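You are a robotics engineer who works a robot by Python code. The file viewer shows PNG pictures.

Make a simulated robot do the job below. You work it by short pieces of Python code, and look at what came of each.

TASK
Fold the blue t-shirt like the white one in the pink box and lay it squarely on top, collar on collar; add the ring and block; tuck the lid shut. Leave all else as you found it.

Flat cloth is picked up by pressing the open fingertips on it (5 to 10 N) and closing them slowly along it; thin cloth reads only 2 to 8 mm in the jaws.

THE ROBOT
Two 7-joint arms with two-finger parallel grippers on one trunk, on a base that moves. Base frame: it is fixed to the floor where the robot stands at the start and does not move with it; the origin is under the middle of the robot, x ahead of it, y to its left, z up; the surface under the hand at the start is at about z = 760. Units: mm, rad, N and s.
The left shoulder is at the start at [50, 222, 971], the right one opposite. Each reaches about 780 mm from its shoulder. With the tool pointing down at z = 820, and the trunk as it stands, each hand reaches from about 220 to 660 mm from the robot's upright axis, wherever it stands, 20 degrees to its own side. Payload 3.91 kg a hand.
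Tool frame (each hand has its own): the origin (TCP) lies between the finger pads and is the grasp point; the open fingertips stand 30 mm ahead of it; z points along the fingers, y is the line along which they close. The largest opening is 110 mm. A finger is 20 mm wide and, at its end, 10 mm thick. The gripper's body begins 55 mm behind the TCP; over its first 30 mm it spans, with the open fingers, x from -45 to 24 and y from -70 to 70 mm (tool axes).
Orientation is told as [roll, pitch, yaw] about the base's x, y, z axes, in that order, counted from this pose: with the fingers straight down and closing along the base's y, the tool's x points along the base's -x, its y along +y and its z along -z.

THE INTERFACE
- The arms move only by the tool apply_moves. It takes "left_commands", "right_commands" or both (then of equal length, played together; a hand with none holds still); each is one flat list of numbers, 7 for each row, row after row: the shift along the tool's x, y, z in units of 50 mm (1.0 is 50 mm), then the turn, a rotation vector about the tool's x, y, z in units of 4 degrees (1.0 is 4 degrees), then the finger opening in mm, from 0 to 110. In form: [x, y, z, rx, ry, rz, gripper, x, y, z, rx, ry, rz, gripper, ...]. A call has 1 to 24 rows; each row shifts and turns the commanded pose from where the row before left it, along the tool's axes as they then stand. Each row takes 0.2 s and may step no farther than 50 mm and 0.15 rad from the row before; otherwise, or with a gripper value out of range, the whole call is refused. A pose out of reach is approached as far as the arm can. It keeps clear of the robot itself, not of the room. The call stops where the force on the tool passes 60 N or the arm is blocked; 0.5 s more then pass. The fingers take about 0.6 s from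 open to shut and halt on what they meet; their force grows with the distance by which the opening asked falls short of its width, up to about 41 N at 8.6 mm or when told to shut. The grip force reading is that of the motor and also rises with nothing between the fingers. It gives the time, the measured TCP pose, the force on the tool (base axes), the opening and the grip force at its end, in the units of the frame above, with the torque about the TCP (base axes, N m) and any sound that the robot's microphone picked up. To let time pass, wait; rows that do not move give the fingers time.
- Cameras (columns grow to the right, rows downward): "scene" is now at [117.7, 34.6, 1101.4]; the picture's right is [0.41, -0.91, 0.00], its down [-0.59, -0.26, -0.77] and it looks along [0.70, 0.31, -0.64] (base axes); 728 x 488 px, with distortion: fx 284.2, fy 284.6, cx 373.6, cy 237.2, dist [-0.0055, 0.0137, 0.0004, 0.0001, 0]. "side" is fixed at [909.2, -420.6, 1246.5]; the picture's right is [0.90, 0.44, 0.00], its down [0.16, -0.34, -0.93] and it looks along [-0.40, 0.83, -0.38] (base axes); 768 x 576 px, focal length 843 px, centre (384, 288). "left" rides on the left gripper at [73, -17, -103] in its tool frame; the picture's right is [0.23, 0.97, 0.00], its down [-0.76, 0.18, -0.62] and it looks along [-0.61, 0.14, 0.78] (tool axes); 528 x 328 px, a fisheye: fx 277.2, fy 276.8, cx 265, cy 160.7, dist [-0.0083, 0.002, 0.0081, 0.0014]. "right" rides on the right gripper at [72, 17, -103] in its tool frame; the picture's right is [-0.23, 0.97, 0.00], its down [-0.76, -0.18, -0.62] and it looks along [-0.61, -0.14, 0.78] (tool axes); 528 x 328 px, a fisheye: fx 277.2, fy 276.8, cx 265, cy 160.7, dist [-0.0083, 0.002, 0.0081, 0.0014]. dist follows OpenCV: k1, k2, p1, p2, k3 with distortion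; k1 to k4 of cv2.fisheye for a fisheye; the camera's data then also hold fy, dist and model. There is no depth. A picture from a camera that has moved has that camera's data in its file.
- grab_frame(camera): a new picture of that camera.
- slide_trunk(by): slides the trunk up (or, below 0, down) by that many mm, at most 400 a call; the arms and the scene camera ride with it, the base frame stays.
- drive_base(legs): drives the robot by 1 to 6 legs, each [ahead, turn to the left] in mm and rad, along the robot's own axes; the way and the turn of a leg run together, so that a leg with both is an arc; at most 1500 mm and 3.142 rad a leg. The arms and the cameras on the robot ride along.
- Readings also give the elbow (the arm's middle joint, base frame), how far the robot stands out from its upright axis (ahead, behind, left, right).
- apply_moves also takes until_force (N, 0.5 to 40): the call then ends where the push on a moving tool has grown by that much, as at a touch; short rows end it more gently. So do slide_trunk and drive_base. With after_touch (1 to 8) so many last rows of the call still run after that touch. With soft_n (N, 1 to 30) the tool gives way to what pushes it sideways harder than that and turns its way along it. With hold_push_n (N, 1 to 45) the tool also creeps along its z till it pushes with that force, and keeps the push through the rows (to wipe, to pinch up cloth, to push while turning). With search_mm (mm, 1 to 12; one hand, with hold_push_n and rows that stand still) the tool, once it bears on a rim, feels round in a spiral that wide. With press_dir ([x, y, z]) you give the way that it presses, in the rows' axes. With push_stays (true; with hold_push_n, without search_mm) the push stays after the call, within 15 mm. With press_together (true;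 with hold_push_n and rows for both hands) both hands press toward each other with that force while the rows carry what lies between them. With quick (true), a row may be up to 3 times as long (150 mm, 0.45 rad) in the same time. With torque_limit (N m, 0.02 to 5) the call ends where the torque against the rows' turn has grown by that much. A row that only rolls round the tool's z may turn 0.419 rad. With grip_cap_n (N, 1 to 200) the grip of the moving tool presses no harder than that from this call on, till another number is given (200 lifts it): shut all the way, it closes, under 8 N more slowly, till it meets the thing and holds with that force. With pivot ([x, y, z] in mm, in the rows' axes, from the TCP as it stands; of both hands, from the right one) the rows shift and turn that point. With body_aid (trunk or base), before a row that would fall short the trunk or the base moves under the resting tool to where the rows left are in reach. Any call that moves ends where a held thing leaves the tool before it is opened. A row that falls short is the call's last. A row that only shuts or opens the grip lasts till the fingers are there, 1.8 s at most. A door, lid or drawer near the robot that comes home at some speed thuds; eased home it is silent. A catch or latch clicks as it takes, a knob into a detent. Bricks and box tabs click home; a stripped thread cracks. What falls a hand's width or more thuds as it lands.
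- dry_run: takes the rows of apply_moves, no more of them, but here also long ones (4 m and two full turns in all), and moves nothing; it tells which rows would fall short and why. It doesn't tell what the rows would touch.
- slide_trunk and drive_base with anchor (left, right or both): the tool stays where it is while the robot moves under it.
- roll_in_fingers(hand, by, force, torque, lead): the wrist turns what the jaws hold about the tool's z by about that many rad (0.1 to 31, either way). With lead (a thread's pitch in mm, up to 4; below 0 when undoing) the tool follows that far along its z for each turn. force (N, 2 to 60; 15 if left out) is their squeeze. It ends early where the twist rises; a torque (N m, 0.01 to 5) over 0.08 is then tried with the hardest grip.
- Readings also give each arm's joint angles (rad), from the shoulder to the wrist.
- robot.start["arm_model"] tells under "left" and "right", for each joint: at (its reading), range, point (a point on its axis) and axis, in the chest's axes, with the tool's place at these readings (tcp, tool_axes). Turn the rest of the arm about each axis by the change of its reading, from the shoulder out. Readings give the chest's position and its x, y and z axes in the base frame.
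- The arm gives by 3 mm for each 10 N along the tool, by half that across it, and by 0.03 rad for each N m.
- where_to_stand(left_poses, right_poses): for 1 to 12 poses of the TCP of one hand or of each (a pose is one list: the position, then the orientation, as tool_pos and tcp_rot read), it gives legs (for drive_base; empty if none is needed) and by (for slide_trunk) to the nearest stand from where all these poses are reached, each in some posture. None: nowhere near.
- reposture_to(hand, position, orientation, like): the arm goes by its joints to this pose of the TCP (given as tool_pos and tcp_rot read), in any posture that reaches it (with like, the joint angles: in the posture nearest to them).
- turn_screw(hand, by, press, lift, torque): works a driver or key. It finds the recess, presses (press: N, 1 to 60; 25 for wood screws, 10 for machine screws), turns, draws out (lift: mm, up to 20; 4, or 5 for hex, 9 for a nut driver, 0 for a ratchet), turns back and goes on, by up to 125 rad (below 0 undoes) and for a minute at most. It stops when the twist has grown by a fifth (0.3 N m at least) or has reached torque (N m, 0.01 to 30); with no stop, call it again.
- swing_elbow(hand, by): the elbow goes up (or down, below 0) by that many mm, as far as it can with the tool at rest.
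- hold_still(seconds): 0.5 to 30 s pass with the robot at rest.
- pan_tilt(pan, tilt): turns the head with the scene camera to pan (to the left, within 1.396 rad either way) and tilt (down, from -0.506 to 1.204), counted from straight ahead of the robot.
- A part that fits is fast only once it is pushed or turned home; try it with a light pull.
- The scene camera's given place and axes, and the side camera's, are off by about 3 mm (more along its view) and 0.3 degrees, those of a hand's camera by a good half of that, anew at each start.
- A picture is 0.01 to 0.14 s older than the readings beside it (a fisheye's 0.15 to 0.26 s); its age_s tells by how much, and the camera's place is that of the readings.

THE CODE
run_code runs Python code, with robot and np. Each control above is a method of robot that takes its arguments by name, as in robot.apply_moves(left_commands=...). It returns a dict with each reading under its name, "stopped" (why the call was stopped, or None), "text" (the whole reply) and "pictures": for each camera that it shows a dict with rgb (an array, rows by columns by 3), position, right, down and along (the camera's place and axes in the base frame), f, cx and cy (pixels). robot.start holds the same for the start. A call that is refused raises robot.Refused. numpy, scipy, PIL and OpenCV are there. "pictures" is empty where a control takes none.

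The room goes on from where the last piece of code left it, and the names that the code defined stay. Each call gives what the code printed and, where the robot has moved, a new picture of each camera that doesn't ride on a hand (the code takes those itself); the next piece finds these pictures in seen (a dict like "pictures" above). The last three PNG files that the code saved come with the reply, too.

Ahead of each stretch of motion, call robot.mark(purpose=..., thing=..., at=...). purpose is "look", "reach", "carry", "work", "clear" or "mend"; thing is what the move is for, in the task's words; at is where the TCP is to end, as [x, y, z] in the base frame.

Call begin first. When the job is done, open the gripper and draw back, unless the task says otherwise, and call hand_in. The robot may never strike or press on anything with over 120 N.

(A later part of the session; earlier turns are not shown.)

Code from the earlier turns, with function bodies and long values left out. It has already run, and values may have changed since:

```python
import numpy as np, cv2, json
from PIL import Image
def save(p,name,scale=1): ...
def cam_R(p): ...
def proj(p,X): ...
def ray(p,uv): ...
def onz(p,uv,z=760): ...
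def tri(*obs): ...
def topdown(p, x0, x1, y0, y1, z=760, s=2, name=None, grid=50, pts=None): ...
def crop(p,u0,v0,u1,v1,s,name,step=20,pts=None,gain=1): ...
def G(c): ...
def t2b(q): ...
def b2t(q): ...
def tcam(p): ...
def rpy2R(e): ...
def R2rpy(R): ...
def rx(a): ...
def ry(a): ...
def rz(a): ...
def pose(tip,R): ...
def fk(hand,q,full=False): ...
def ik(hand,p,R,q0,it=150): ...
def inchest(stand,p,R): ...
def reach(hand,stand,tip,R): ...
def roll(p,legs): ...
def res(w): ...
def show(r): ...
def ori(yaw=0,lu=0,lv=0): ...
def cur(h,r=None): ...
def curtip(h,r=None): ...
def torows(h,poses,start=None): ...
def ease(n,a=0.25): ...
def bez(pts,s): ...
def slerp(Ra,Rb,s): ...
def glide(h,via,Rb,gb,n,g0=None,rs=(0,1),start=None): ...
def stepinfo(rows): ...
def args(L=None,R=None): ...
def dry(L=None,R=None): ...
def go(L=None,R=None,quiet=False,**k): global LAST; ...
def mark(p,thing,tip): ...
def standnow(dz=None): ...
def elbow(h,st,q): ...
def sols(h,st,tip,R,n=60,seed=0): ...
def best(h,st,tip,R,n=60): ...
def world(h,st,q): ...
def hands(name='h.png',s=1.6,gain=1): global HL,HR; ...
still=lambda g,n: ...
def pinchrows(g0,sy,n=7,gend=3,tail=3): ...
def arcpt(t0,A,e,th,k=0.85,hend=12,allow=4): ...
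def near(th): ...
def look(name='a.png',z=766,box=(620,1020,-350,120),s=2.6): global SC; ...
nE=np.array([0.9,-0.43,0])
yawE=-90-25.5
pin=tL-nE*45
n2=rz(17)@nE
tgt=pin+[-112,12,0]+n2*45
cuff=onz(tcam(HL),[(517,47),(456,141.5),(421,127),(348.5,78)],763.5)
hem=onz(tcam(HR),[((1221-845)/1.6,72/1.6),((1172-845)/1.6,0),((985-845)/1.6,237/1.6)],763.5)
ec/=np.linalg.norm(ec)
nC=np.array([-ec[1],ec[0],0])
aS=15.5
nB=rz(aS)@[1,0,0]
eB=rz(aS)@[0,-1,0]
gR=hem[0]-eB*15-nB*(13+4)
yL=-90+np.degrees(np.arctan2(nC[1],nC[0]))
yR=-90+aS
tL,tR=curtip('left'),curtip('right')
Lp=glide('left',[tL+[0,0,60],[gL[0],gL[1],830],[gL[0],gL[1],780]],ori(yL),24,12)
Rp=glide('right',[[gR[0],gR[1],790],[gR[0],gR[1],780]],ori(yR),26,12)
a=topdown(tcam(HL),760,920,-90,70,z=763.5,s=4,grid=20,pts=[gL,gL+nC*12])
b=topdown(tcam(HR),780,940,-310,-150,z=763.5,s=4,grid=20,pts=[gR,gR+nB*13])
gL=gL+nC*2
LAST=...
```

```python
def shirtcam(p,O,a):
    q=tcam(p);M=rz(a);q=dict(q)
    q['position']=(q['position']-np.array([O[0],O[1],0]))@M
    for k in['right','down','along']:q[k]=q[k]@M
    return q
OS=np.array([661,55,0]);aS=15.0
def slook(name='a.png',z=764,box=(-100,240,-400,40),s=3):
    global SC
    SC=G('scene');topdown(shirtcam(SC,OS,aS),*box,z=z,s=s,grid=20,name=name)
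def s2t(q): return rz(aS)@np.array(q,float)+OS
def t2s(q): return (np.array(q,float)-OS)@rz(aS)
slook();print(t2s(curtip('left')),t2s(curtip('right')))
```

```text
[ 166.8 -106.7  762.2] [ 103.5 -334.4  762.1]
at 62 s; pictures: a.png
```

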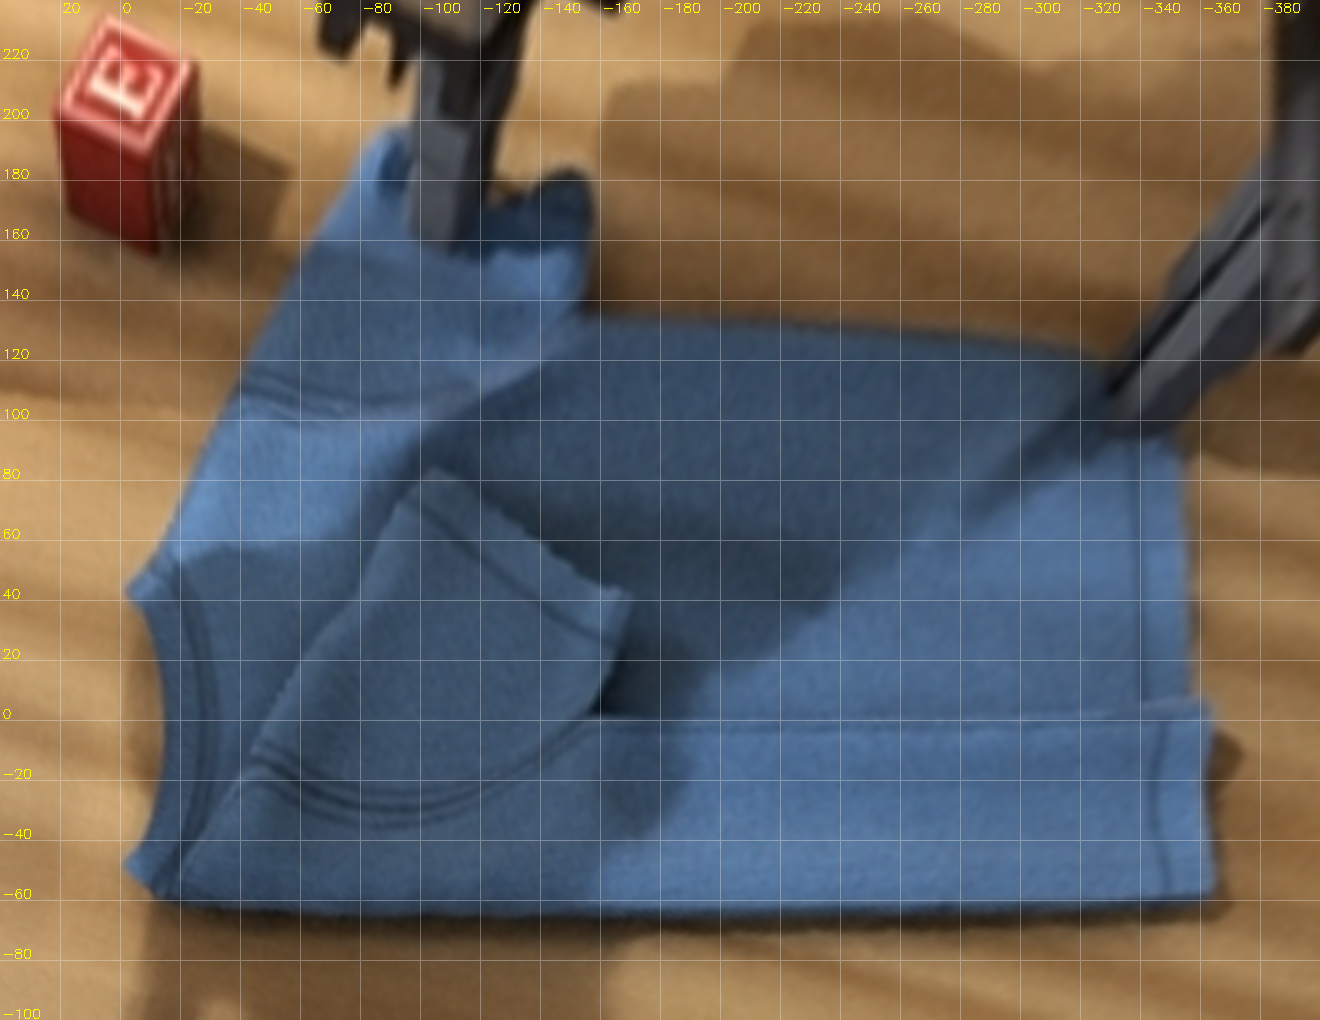

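```python
A2=s2t([84,-107,0]);e2=s2t([70,-334,0])-A2
t0L,t0R=curtip('left'),curtip('right')
def lean(m,az): return (m*np.cos(np.radians(az)),m*np.sin(np.radians(az)))
def far(th,dL=0,dR=0):
    s=th/np.pi
    return ((arcpt(t0L,A2,e2,th,0.80,19,dL),ori(yL+62*s,*lean(40*s,33)),0),(arcpt(t0R,A2,e2,th,0.92,16,dR),ori(yR-5*s,*lean(38*s,13)),0))
mark("work","blue t-shirt",far(np.pi)[0][0])
full=[far(np.pi*e) for e in ease(20)]
dry([f[0] for f in full],[f[1] for f in full]);print(t2s(far(np.pi)[0][0]),t2s(far(np.pi)[1][0]))
seg=[far(np.pi*0.68*e) for e in ease(14)]
go([f[0] for f in seg],[f[1] for f in seg]);hands();slook()
```

```text
{'left_commands': (np.float64(18.6), np.float64(0.086)), 'right_commands': (np.float64(8.4), np.float64(0.045))}
every row is in reach
[  1.9 -96.5 781.2] [  36.7 -330.2  778.1]
t 65.0 stopped None
left tip [725.  -30.6 827.5] z [0.38, 0.25, -0.89] y [0.8, 0.4, 0.45] F [ 0.3 -0.4  1.6] gap 3.6 gf 11.4 elb [ 663.8  198.5 1071. ]
right tip [ 795.7 -252.5  794.7] z [0.41, 0.09, -0.91] y [0.89, 0.19, 0.42] F [-1.3 -1.2 -0.1] gap 3.2 gf 6.4 elb [ 543.6 -491.2 1093. ]
stand [316.5 -31. ] 0.01 chest z 1060.6
at 65 s; pictures: scene, side, h.png, a.png
```

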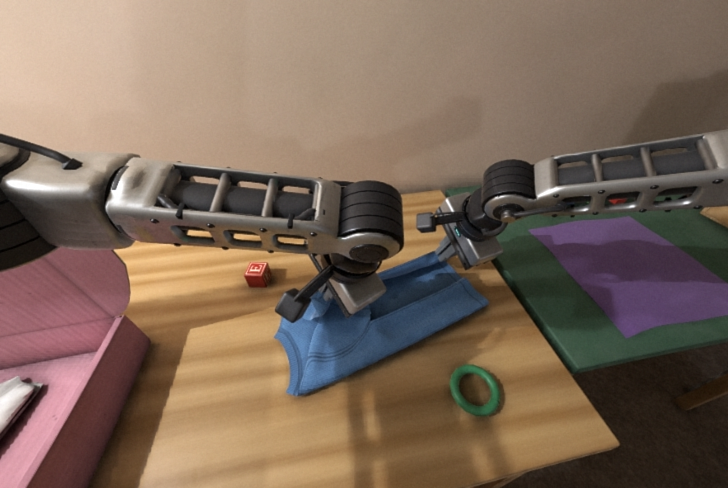

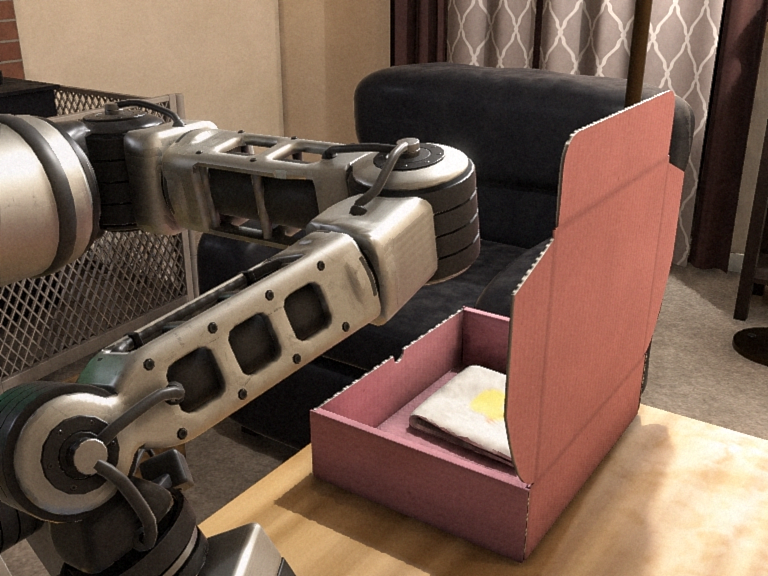

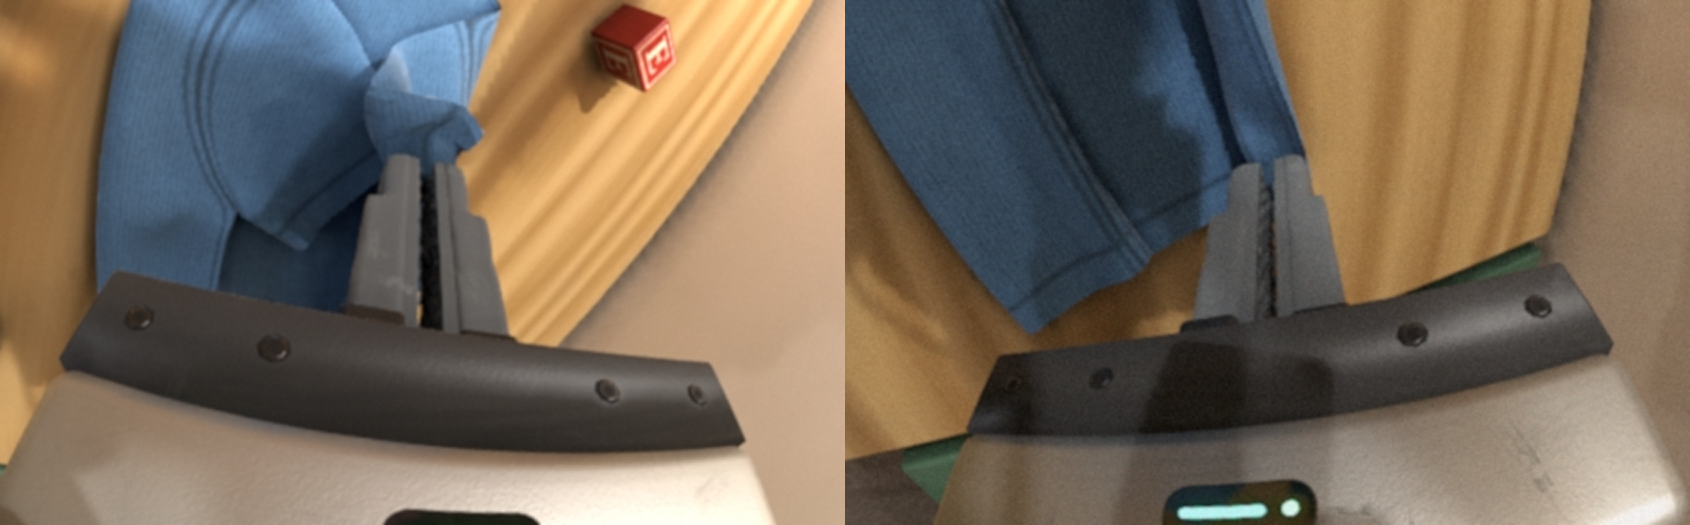

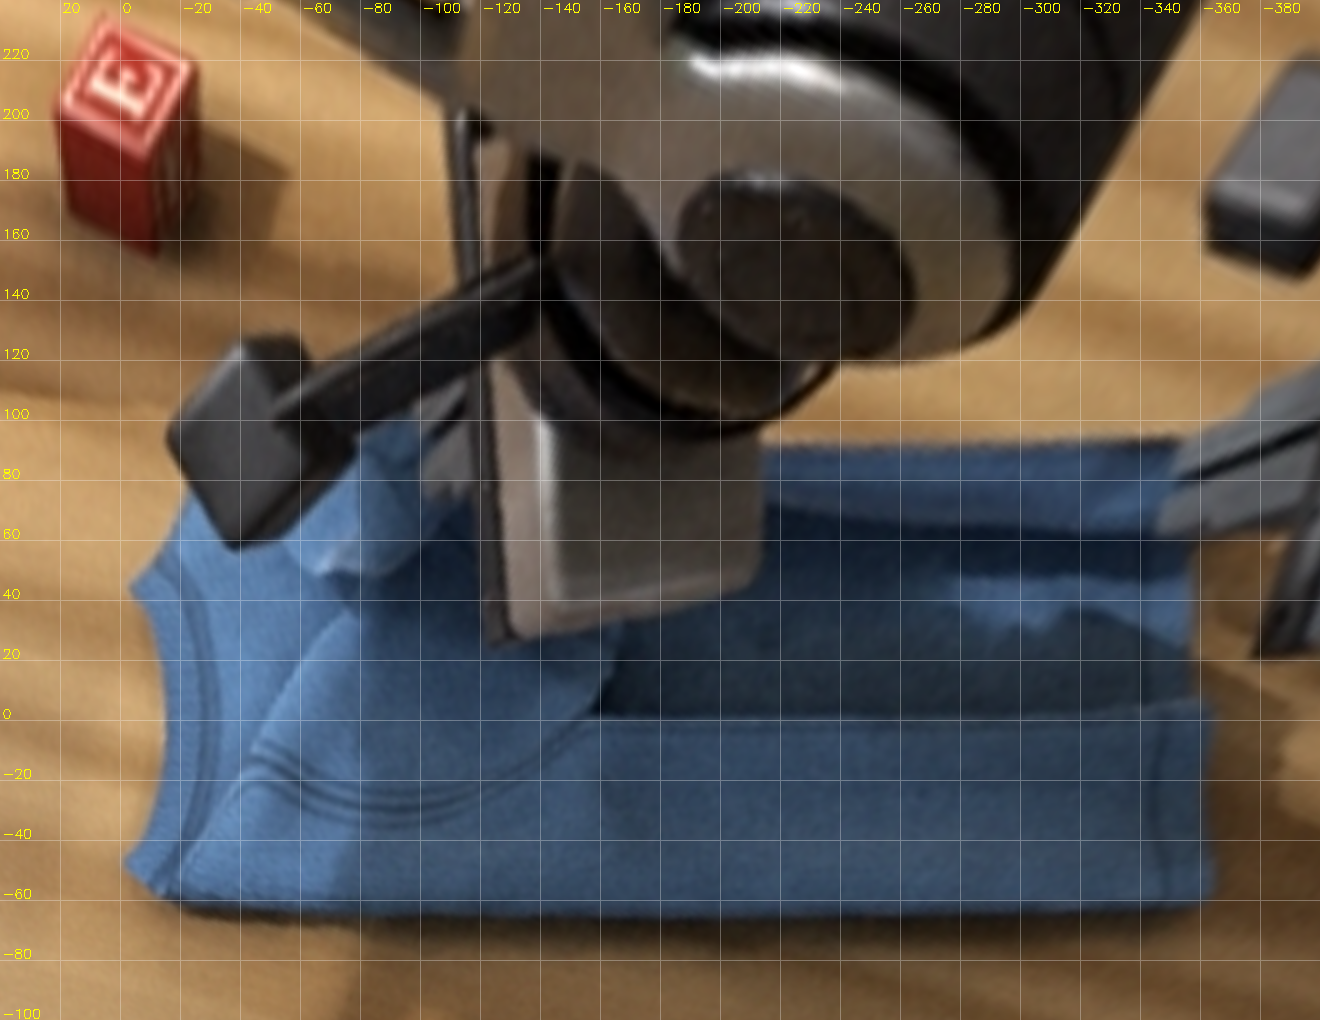

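```python
seg=[far(np.pi*(0.68+0.32*e)) for e in ease(8)]
go([f[0] for f in seg],[f[1] for f in seg]);hands();slook(z=768,box=(-100,140,-400,40))
a=topdown(shirtcam(HL,OS,aS),-100,140,-200,40,z=768,s=3,grid=20);b=topdown(shirtcam(HR,OS,aS),-100,140,-400,-160,z=768,s=3,grid=20)
Image.fromarray(np.hstack([a,b])).save('b.png')
```

```text
t 67.1 stopped None
left tip [687.4 -37.  781.5] z [0.54, 0.35, -0.76] y [0.49, 0.61, 0.63] F [ 0.  -0.1  1.6] gap 3.4 gf 11.3 elb [ 658.2  134.9 1064. ]
right tip [ 781.6 -254.1  778.3] z [0.6, 0.14, -0.79] y [0.78, 0.13, 0.62] F [-2.  -1.3 -2. ] gap 3.2 gf 6.3 elb [ 513.5 -513.  1066. ]
stand [316.5 -31. ] 0.01 chest z 1065.2
at 67 s; pictures: scene, side, h.png, a.png, b.png
```

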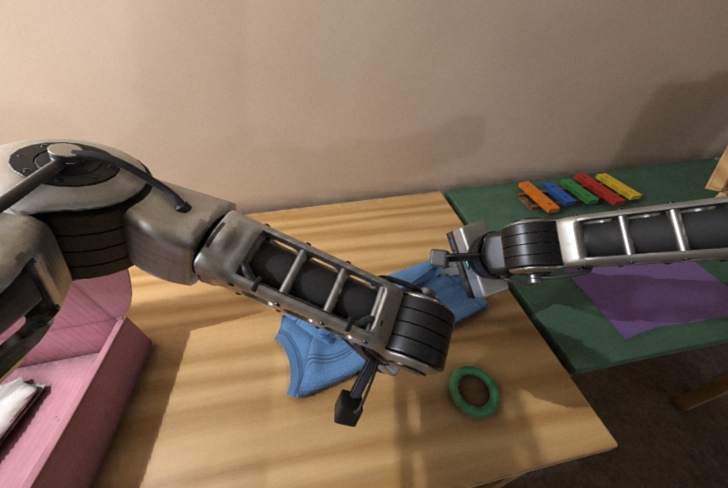

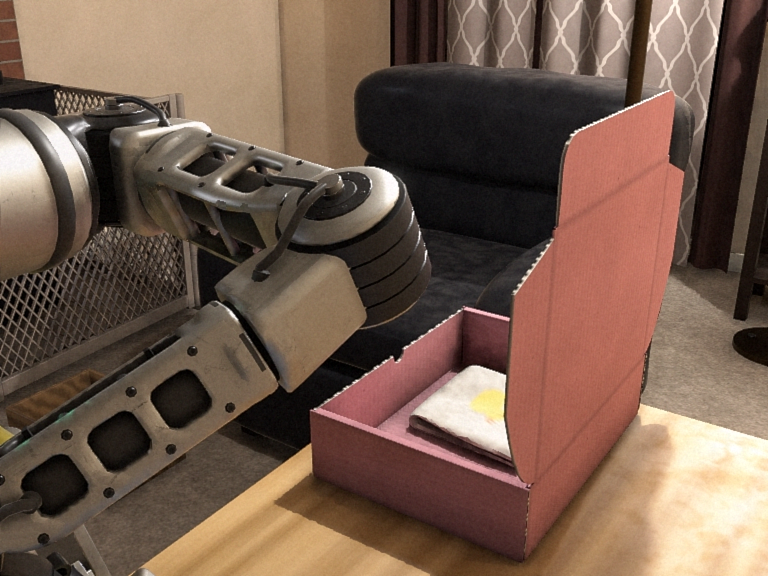

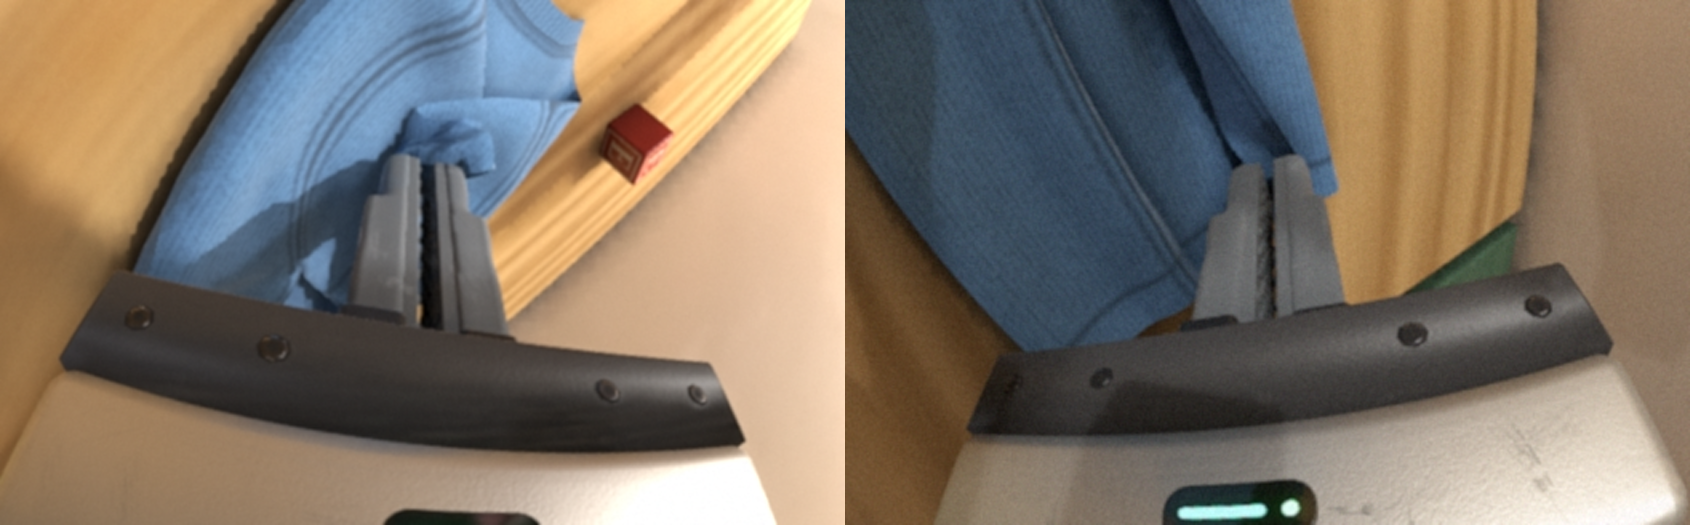

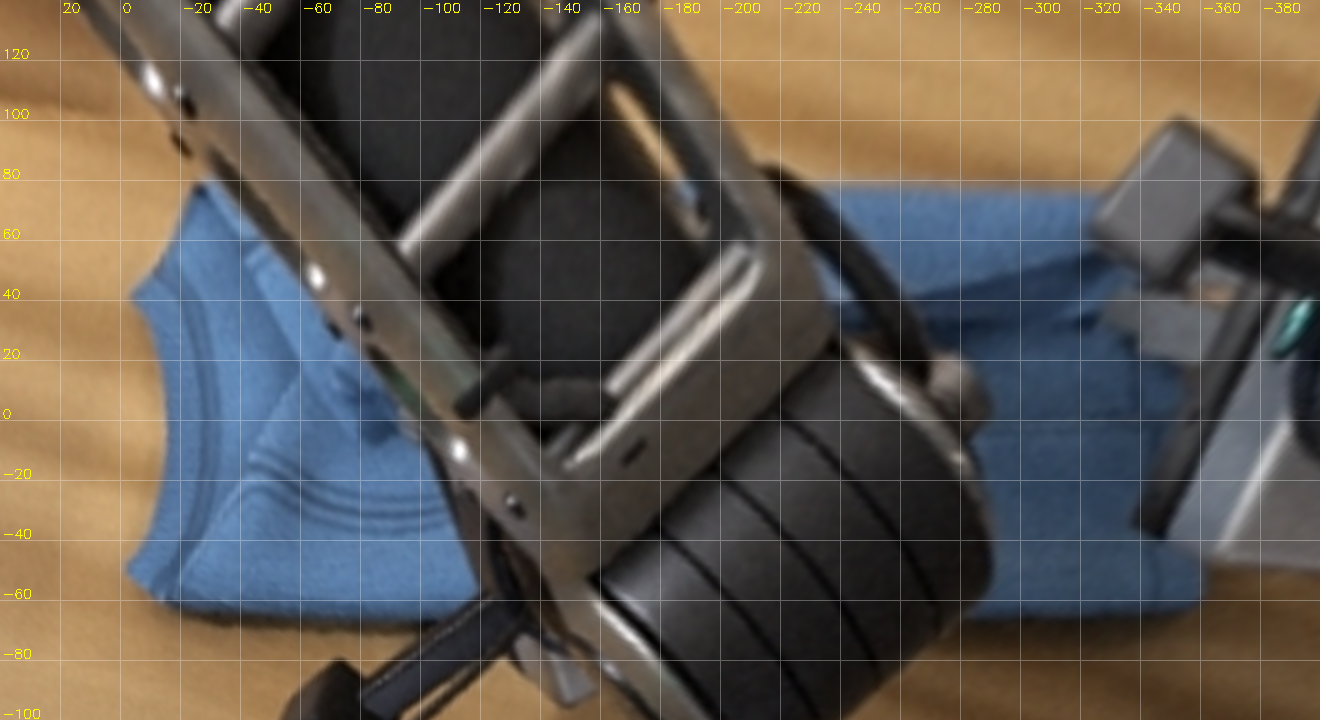

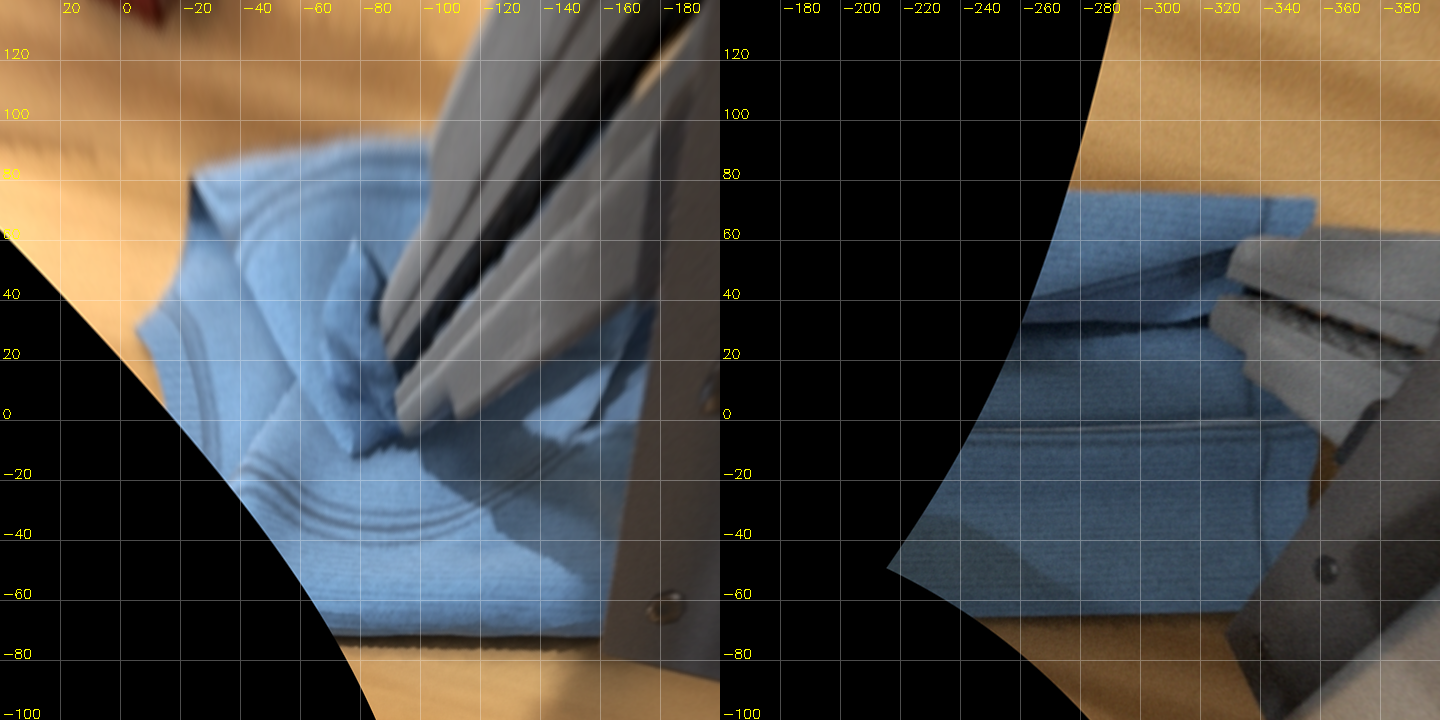

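```python
nB=rz(aS)@[1,0,0];eB=rz(aS)@[0,-1,0]
tL,tR=curtip('left'),curtip('right')
nM=np.array([np.cos(np.radians(40)),np.sin(np.radians(40)),0])
RLe,RRe=far(np.pi)[0][1],far(np.pi)[1][1]
mark("clear","blue t-shirt",tL-nM*35+[0,0,25])
L1=[(tL-nM*4*e,RLe,0) for e in ease(4)];R1=[(tR-nB*10*e,RRe,0) for e in ease(4)]
def st_(p): return (t2b(p[0])-30*p[1][:,2],p[1])
L2=glide('left',[L1[-1][0]-nM*22+[0,0,4],L1[-1][0]-nM*34+[0,0,22]],ori(yL+58,*lean(22,33)),32,8,g0=6,start=st_(L1[-1]))
R2=glide('right',[R1[-1][0]-nB*18+[0,0,5],R1[-1][0]-nB*26+[0,0,22]],ori(yR,*lean(22,13)),32,8,g0=6,start=st_(R1[-1]))
dry(L1+L2,R1+R2);go(L1+L2,R1+R2);hands();slook(z=768,box=(-100,140,-400,40))
```

```text
{'left_commands': (np.float64(6.6), np.float64(0.054)), 'right_commands': (np.float64(5.8), np.float64(0.049))}
every row is in reach
t 69.9 stopped None
left tip [659.3 -60.9 803.5] z [0.32, 0.2, -0.93] y [0.67, 0.65, 0.37] F [-0.1  0.2  1. ] gap 31.6 gf 0.2 elb [ 663.5  167.1 1066. ]
right tip [ 747.4 -263.1  800.6] z [0.37, 0.08, -0.93] y [0.89, 0.25, 0.38] F [-0.3 -0.9 -0.7] gap 31.6 gf 0.1 elb [ 514.  -509.9 1094. ]
stand [316.4 -31. ] 0.01 chest z 1065.2
at 70 s; pictures: scene, side, h.png, a.png
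```

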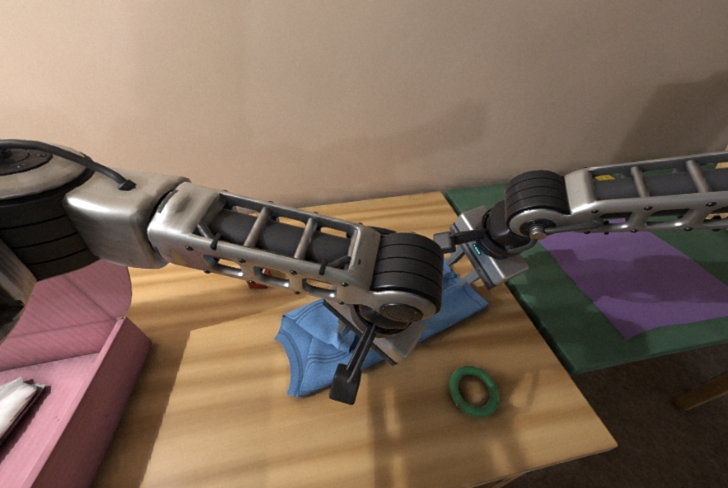

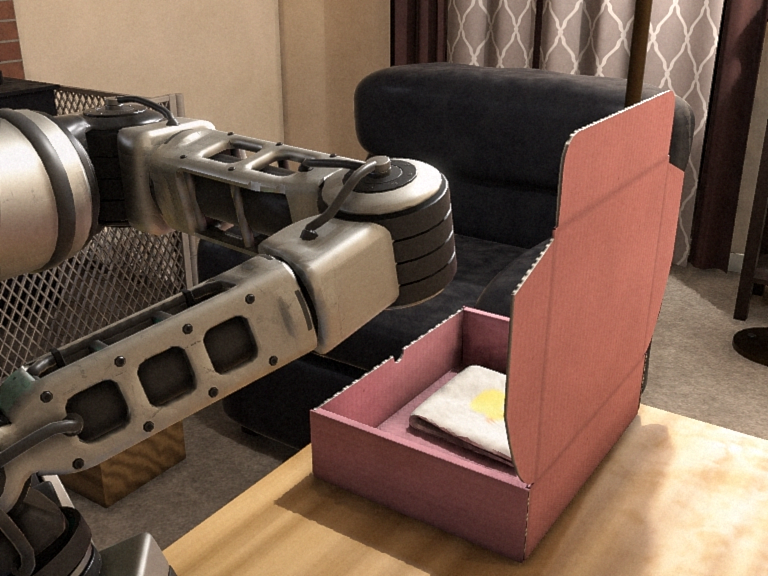

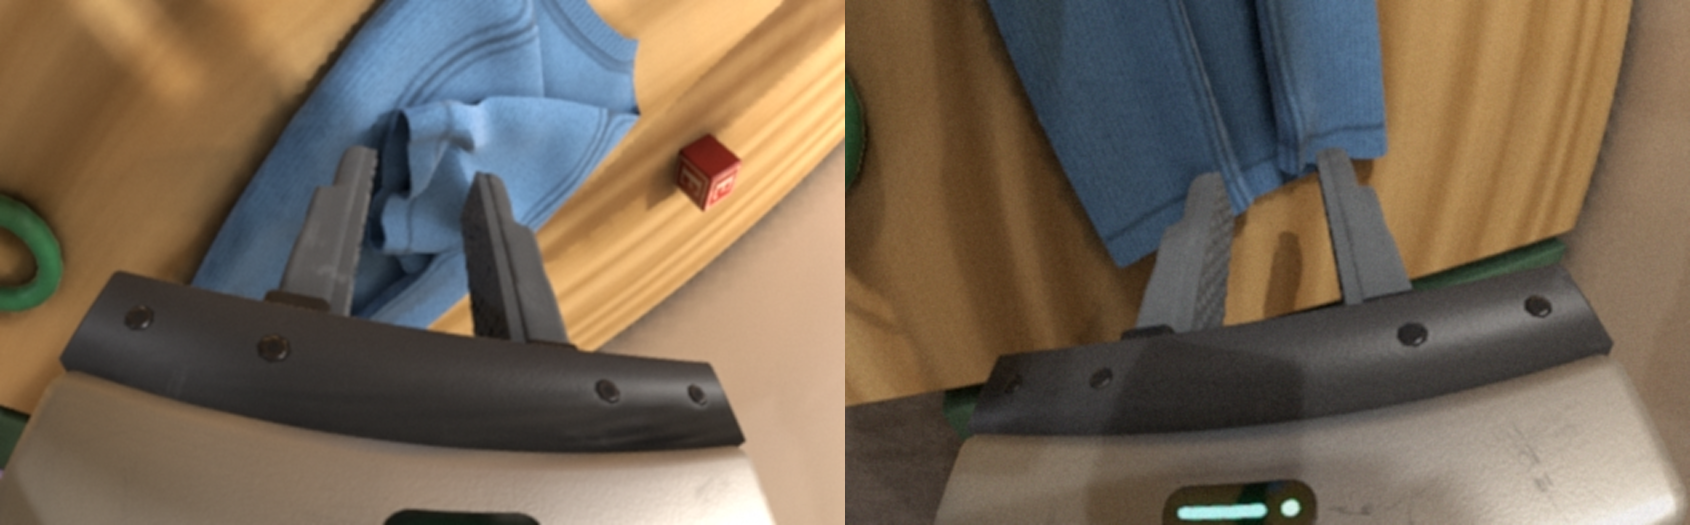

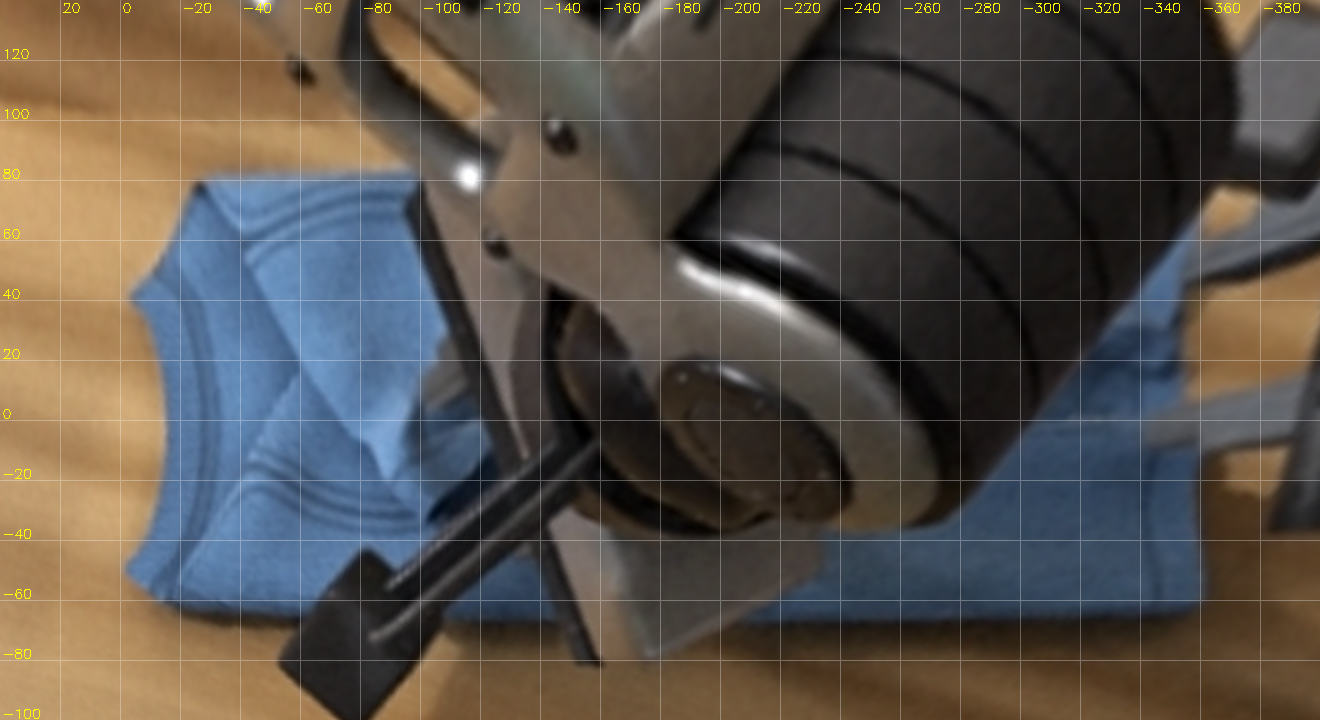

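```python
tL,tR=curtip('left'),curtip('right')
gH=s2t([5,-338,0])
mark("reach","blue t-shirt",[gH[0],gH[1],800])
Lp=glide('left',[tL+[-10,20,70],[600,130,900],[590,290,900]],ori(-20),40,16)
Rp=glide('right',[tR+[0,0,15],[gH[0],gH[1],810]],ori(aS-180),30,16)
dry(Lp,Rp);go(Lp,Rp);hands();slook(z=768,box=(-100,140,-400,40))
topdown(shirtcam(HR,OS,aS),-100,100,-400,-200,z=768,s=4,grid=20,name='b.png');print(LAST['left_joint angles'],LAST['right_joint angles'])
```

```text
{'left_commands': (np.float64(32.7), np.float64(0.05)), 'right_commands': (np.float64(2.4), np.float64(0.135))}
every row is in reach
t 73.6 stopped None
left tip [590.6 289.3 901. ] z [0.0, 0.0, -1.0] y [0.34, 0.94, 0.0] F [-0.9  0.1  0.2] gap 40.6 gf 0.1 elb [ 388.3  488.6 1070. ]
right tip [ 752.6 -270.6  809.6] z [-0.01, -0.01, -1.0] y [0.26, -0.97, 0.0] F [-1.6 -0.8 -0.2] gap 31.6 gf 0.0 elb [ 563.2 -474.1 1101. ]
stand [316.5 -31. ] 0.01 chest z 1065.3
[1.649, 1.56, -1.405, 2.396, 1.747, -1.737, 0.501] [1.787, 0.895, -1.97, 1.822, -1.492, 1.325, 0.628]
at 74 s; pictures: scene, side, h.png, a.png, b.png
```

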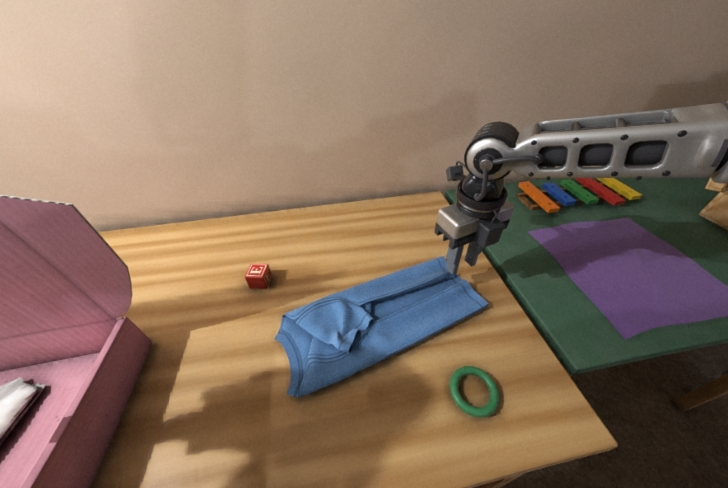

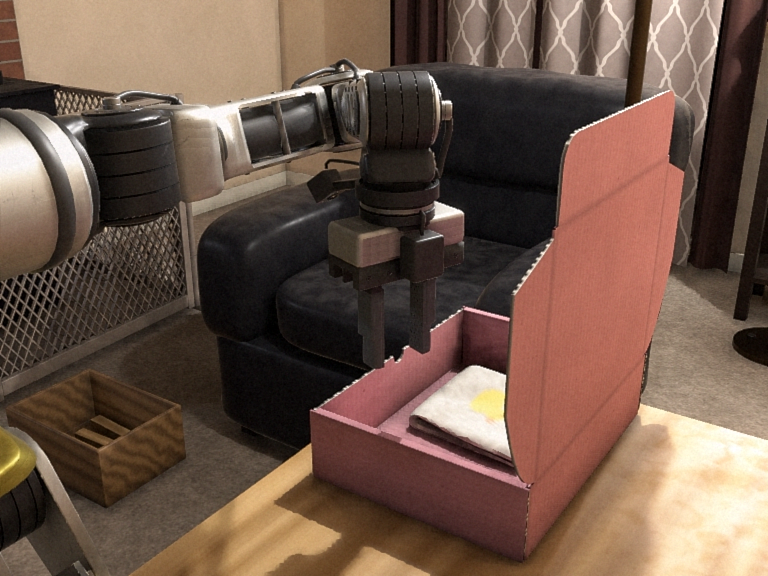

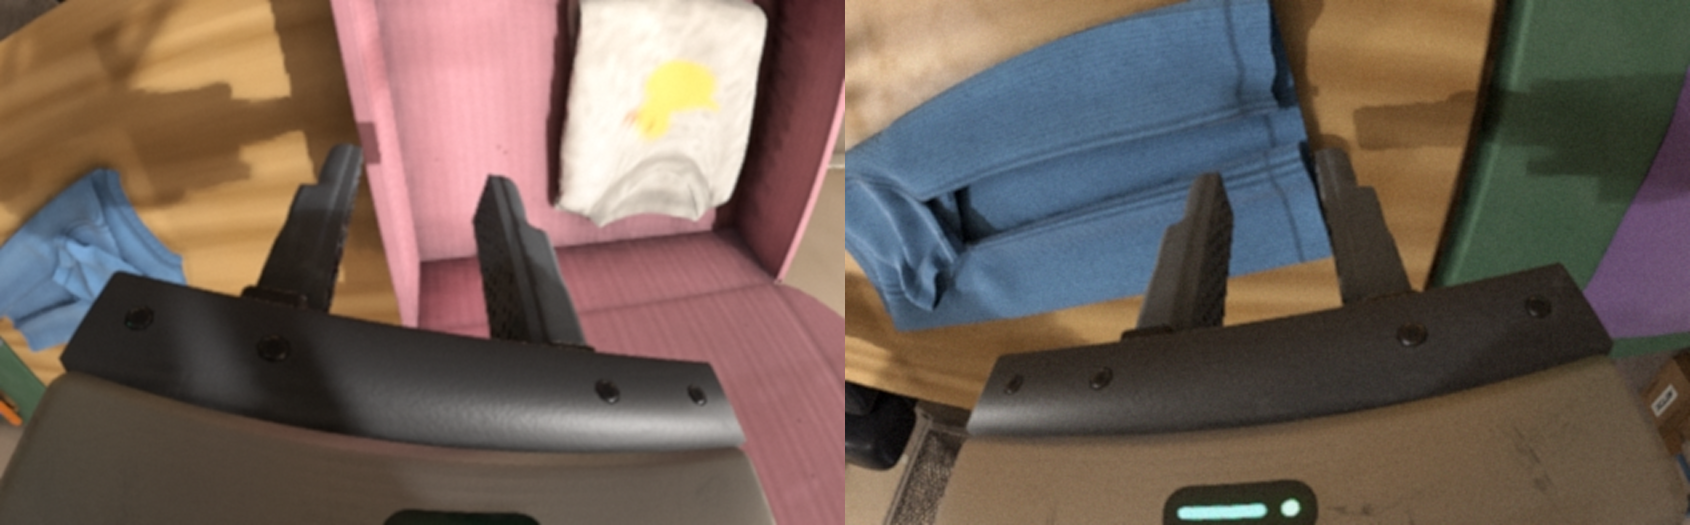

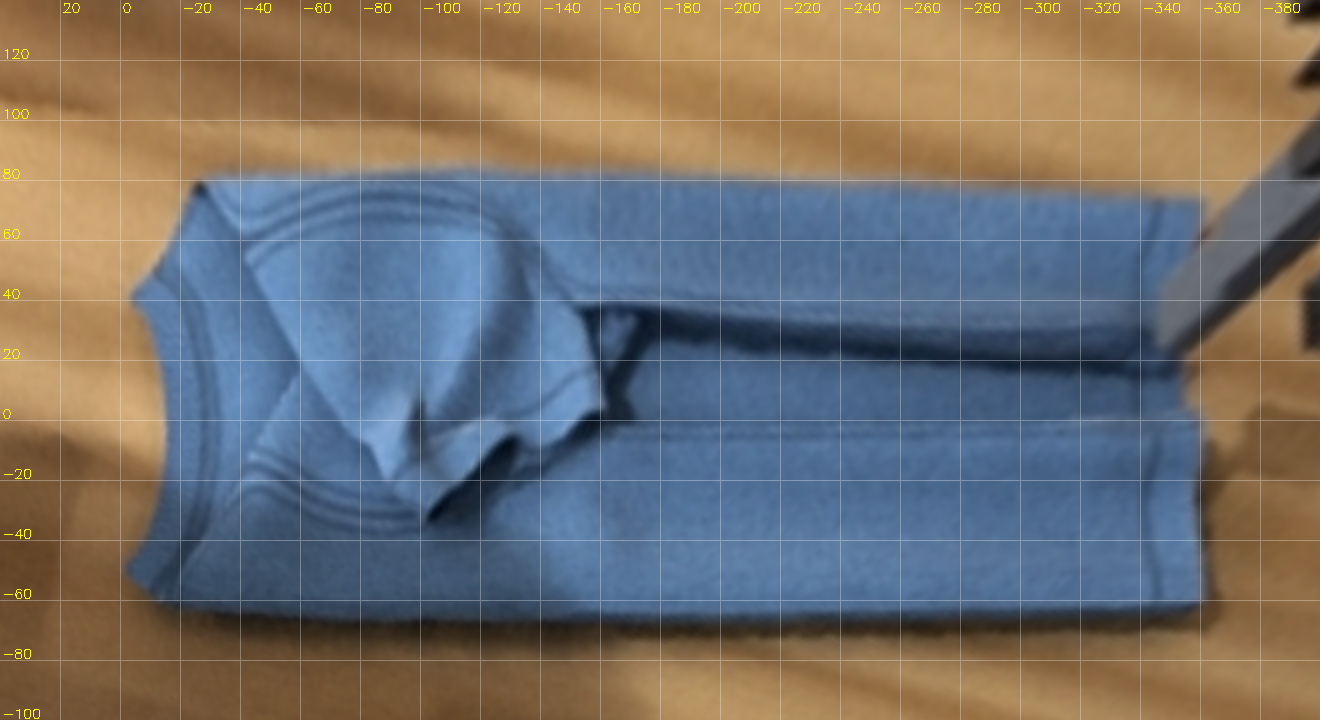

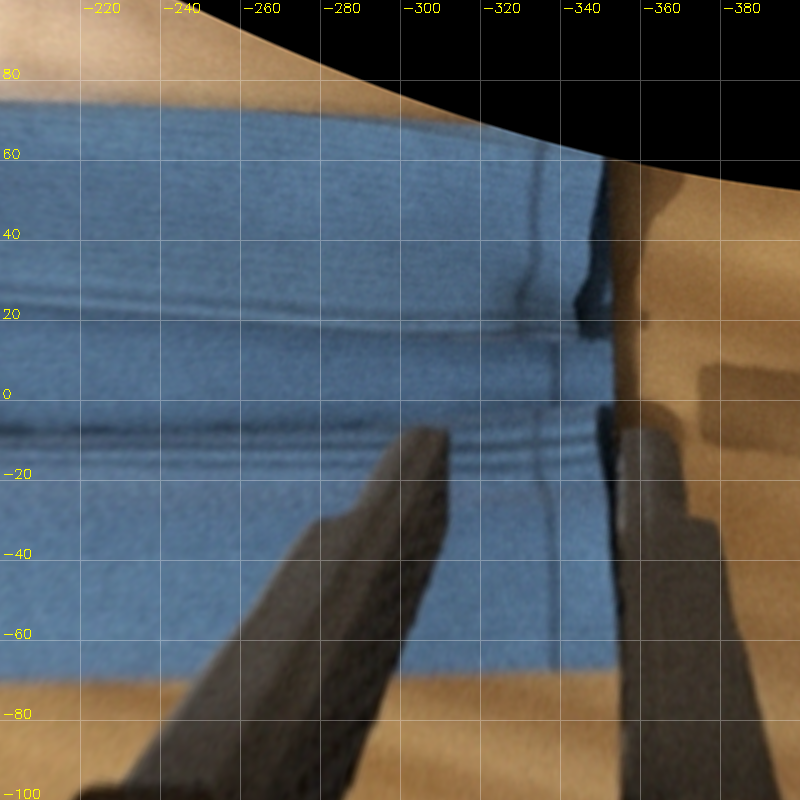

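```python
gH=s2t([15,-353+6+15,0]);yH=aS-180
mark("reach","blue t-shirt",[gH[0],gH[1],764])
go(None,glide('right',[[gH[0],gH[1],790],[gH[0],gH[1],765]],ori(yH),30,7),quiet=True)
LAST=robot.apply_moves(right_commands=still(30,6),hold_push_n=8);show(LAST)
hands('a.png')
if LAST['right_wrist_force'][2]>4.5:
    LAST=robot.apply_moves(right_commands=pinchrows(30,-1,7,gend=5),hold_push_n=7);show(LAST)
hands();slook('b.png',z=768,box=(-100,140,-400,40))
```

```text
t 76.9 stopped None
left tip [590.  289.3 901. ] z [0.0, 0.01, -1.0] y [0.34, 0.94, 0.01] F [-0.6 -0.2  0. ] gap 40.6 gf 0.0 elb [ 388.3  488.6 1070. ]
right tip [ 762.3 -261.1  763.2] z [0.01, 0.0, -1.0] y [0.26, -0.96, -0.0] F [-1.4 -1.9  8. ] gap 29.6 gf 0.0 elb [ 577.7 -462.8 1080. ]
stand [316.4 -31. ] 0.01 chest z 1065.3
t 79.1 stopped None
left tip [590.2 289.3 901.1] z [0.0, 0.01, -1.0] y [0.34, 0.94, 0.01] F [-0.6 -0.2  0.2] gap 40.6 gf 0.0 elb [ 388.3  488.6 1070. ]
right tip [ 759.7 -250.1  763.5] z [0.01, 0.01, -1.0] y [0.26, -0.96, -0.0] F [ 0.3 -3.6  6.9] gap 4.8 gf 10.1 elb [ 582.  -458.1 1080. ]
stand [316.5 -31. ] 0.01 chest z 1065.3
at 79 s; pictures: scene, side, a.png, h.png, b.png
```

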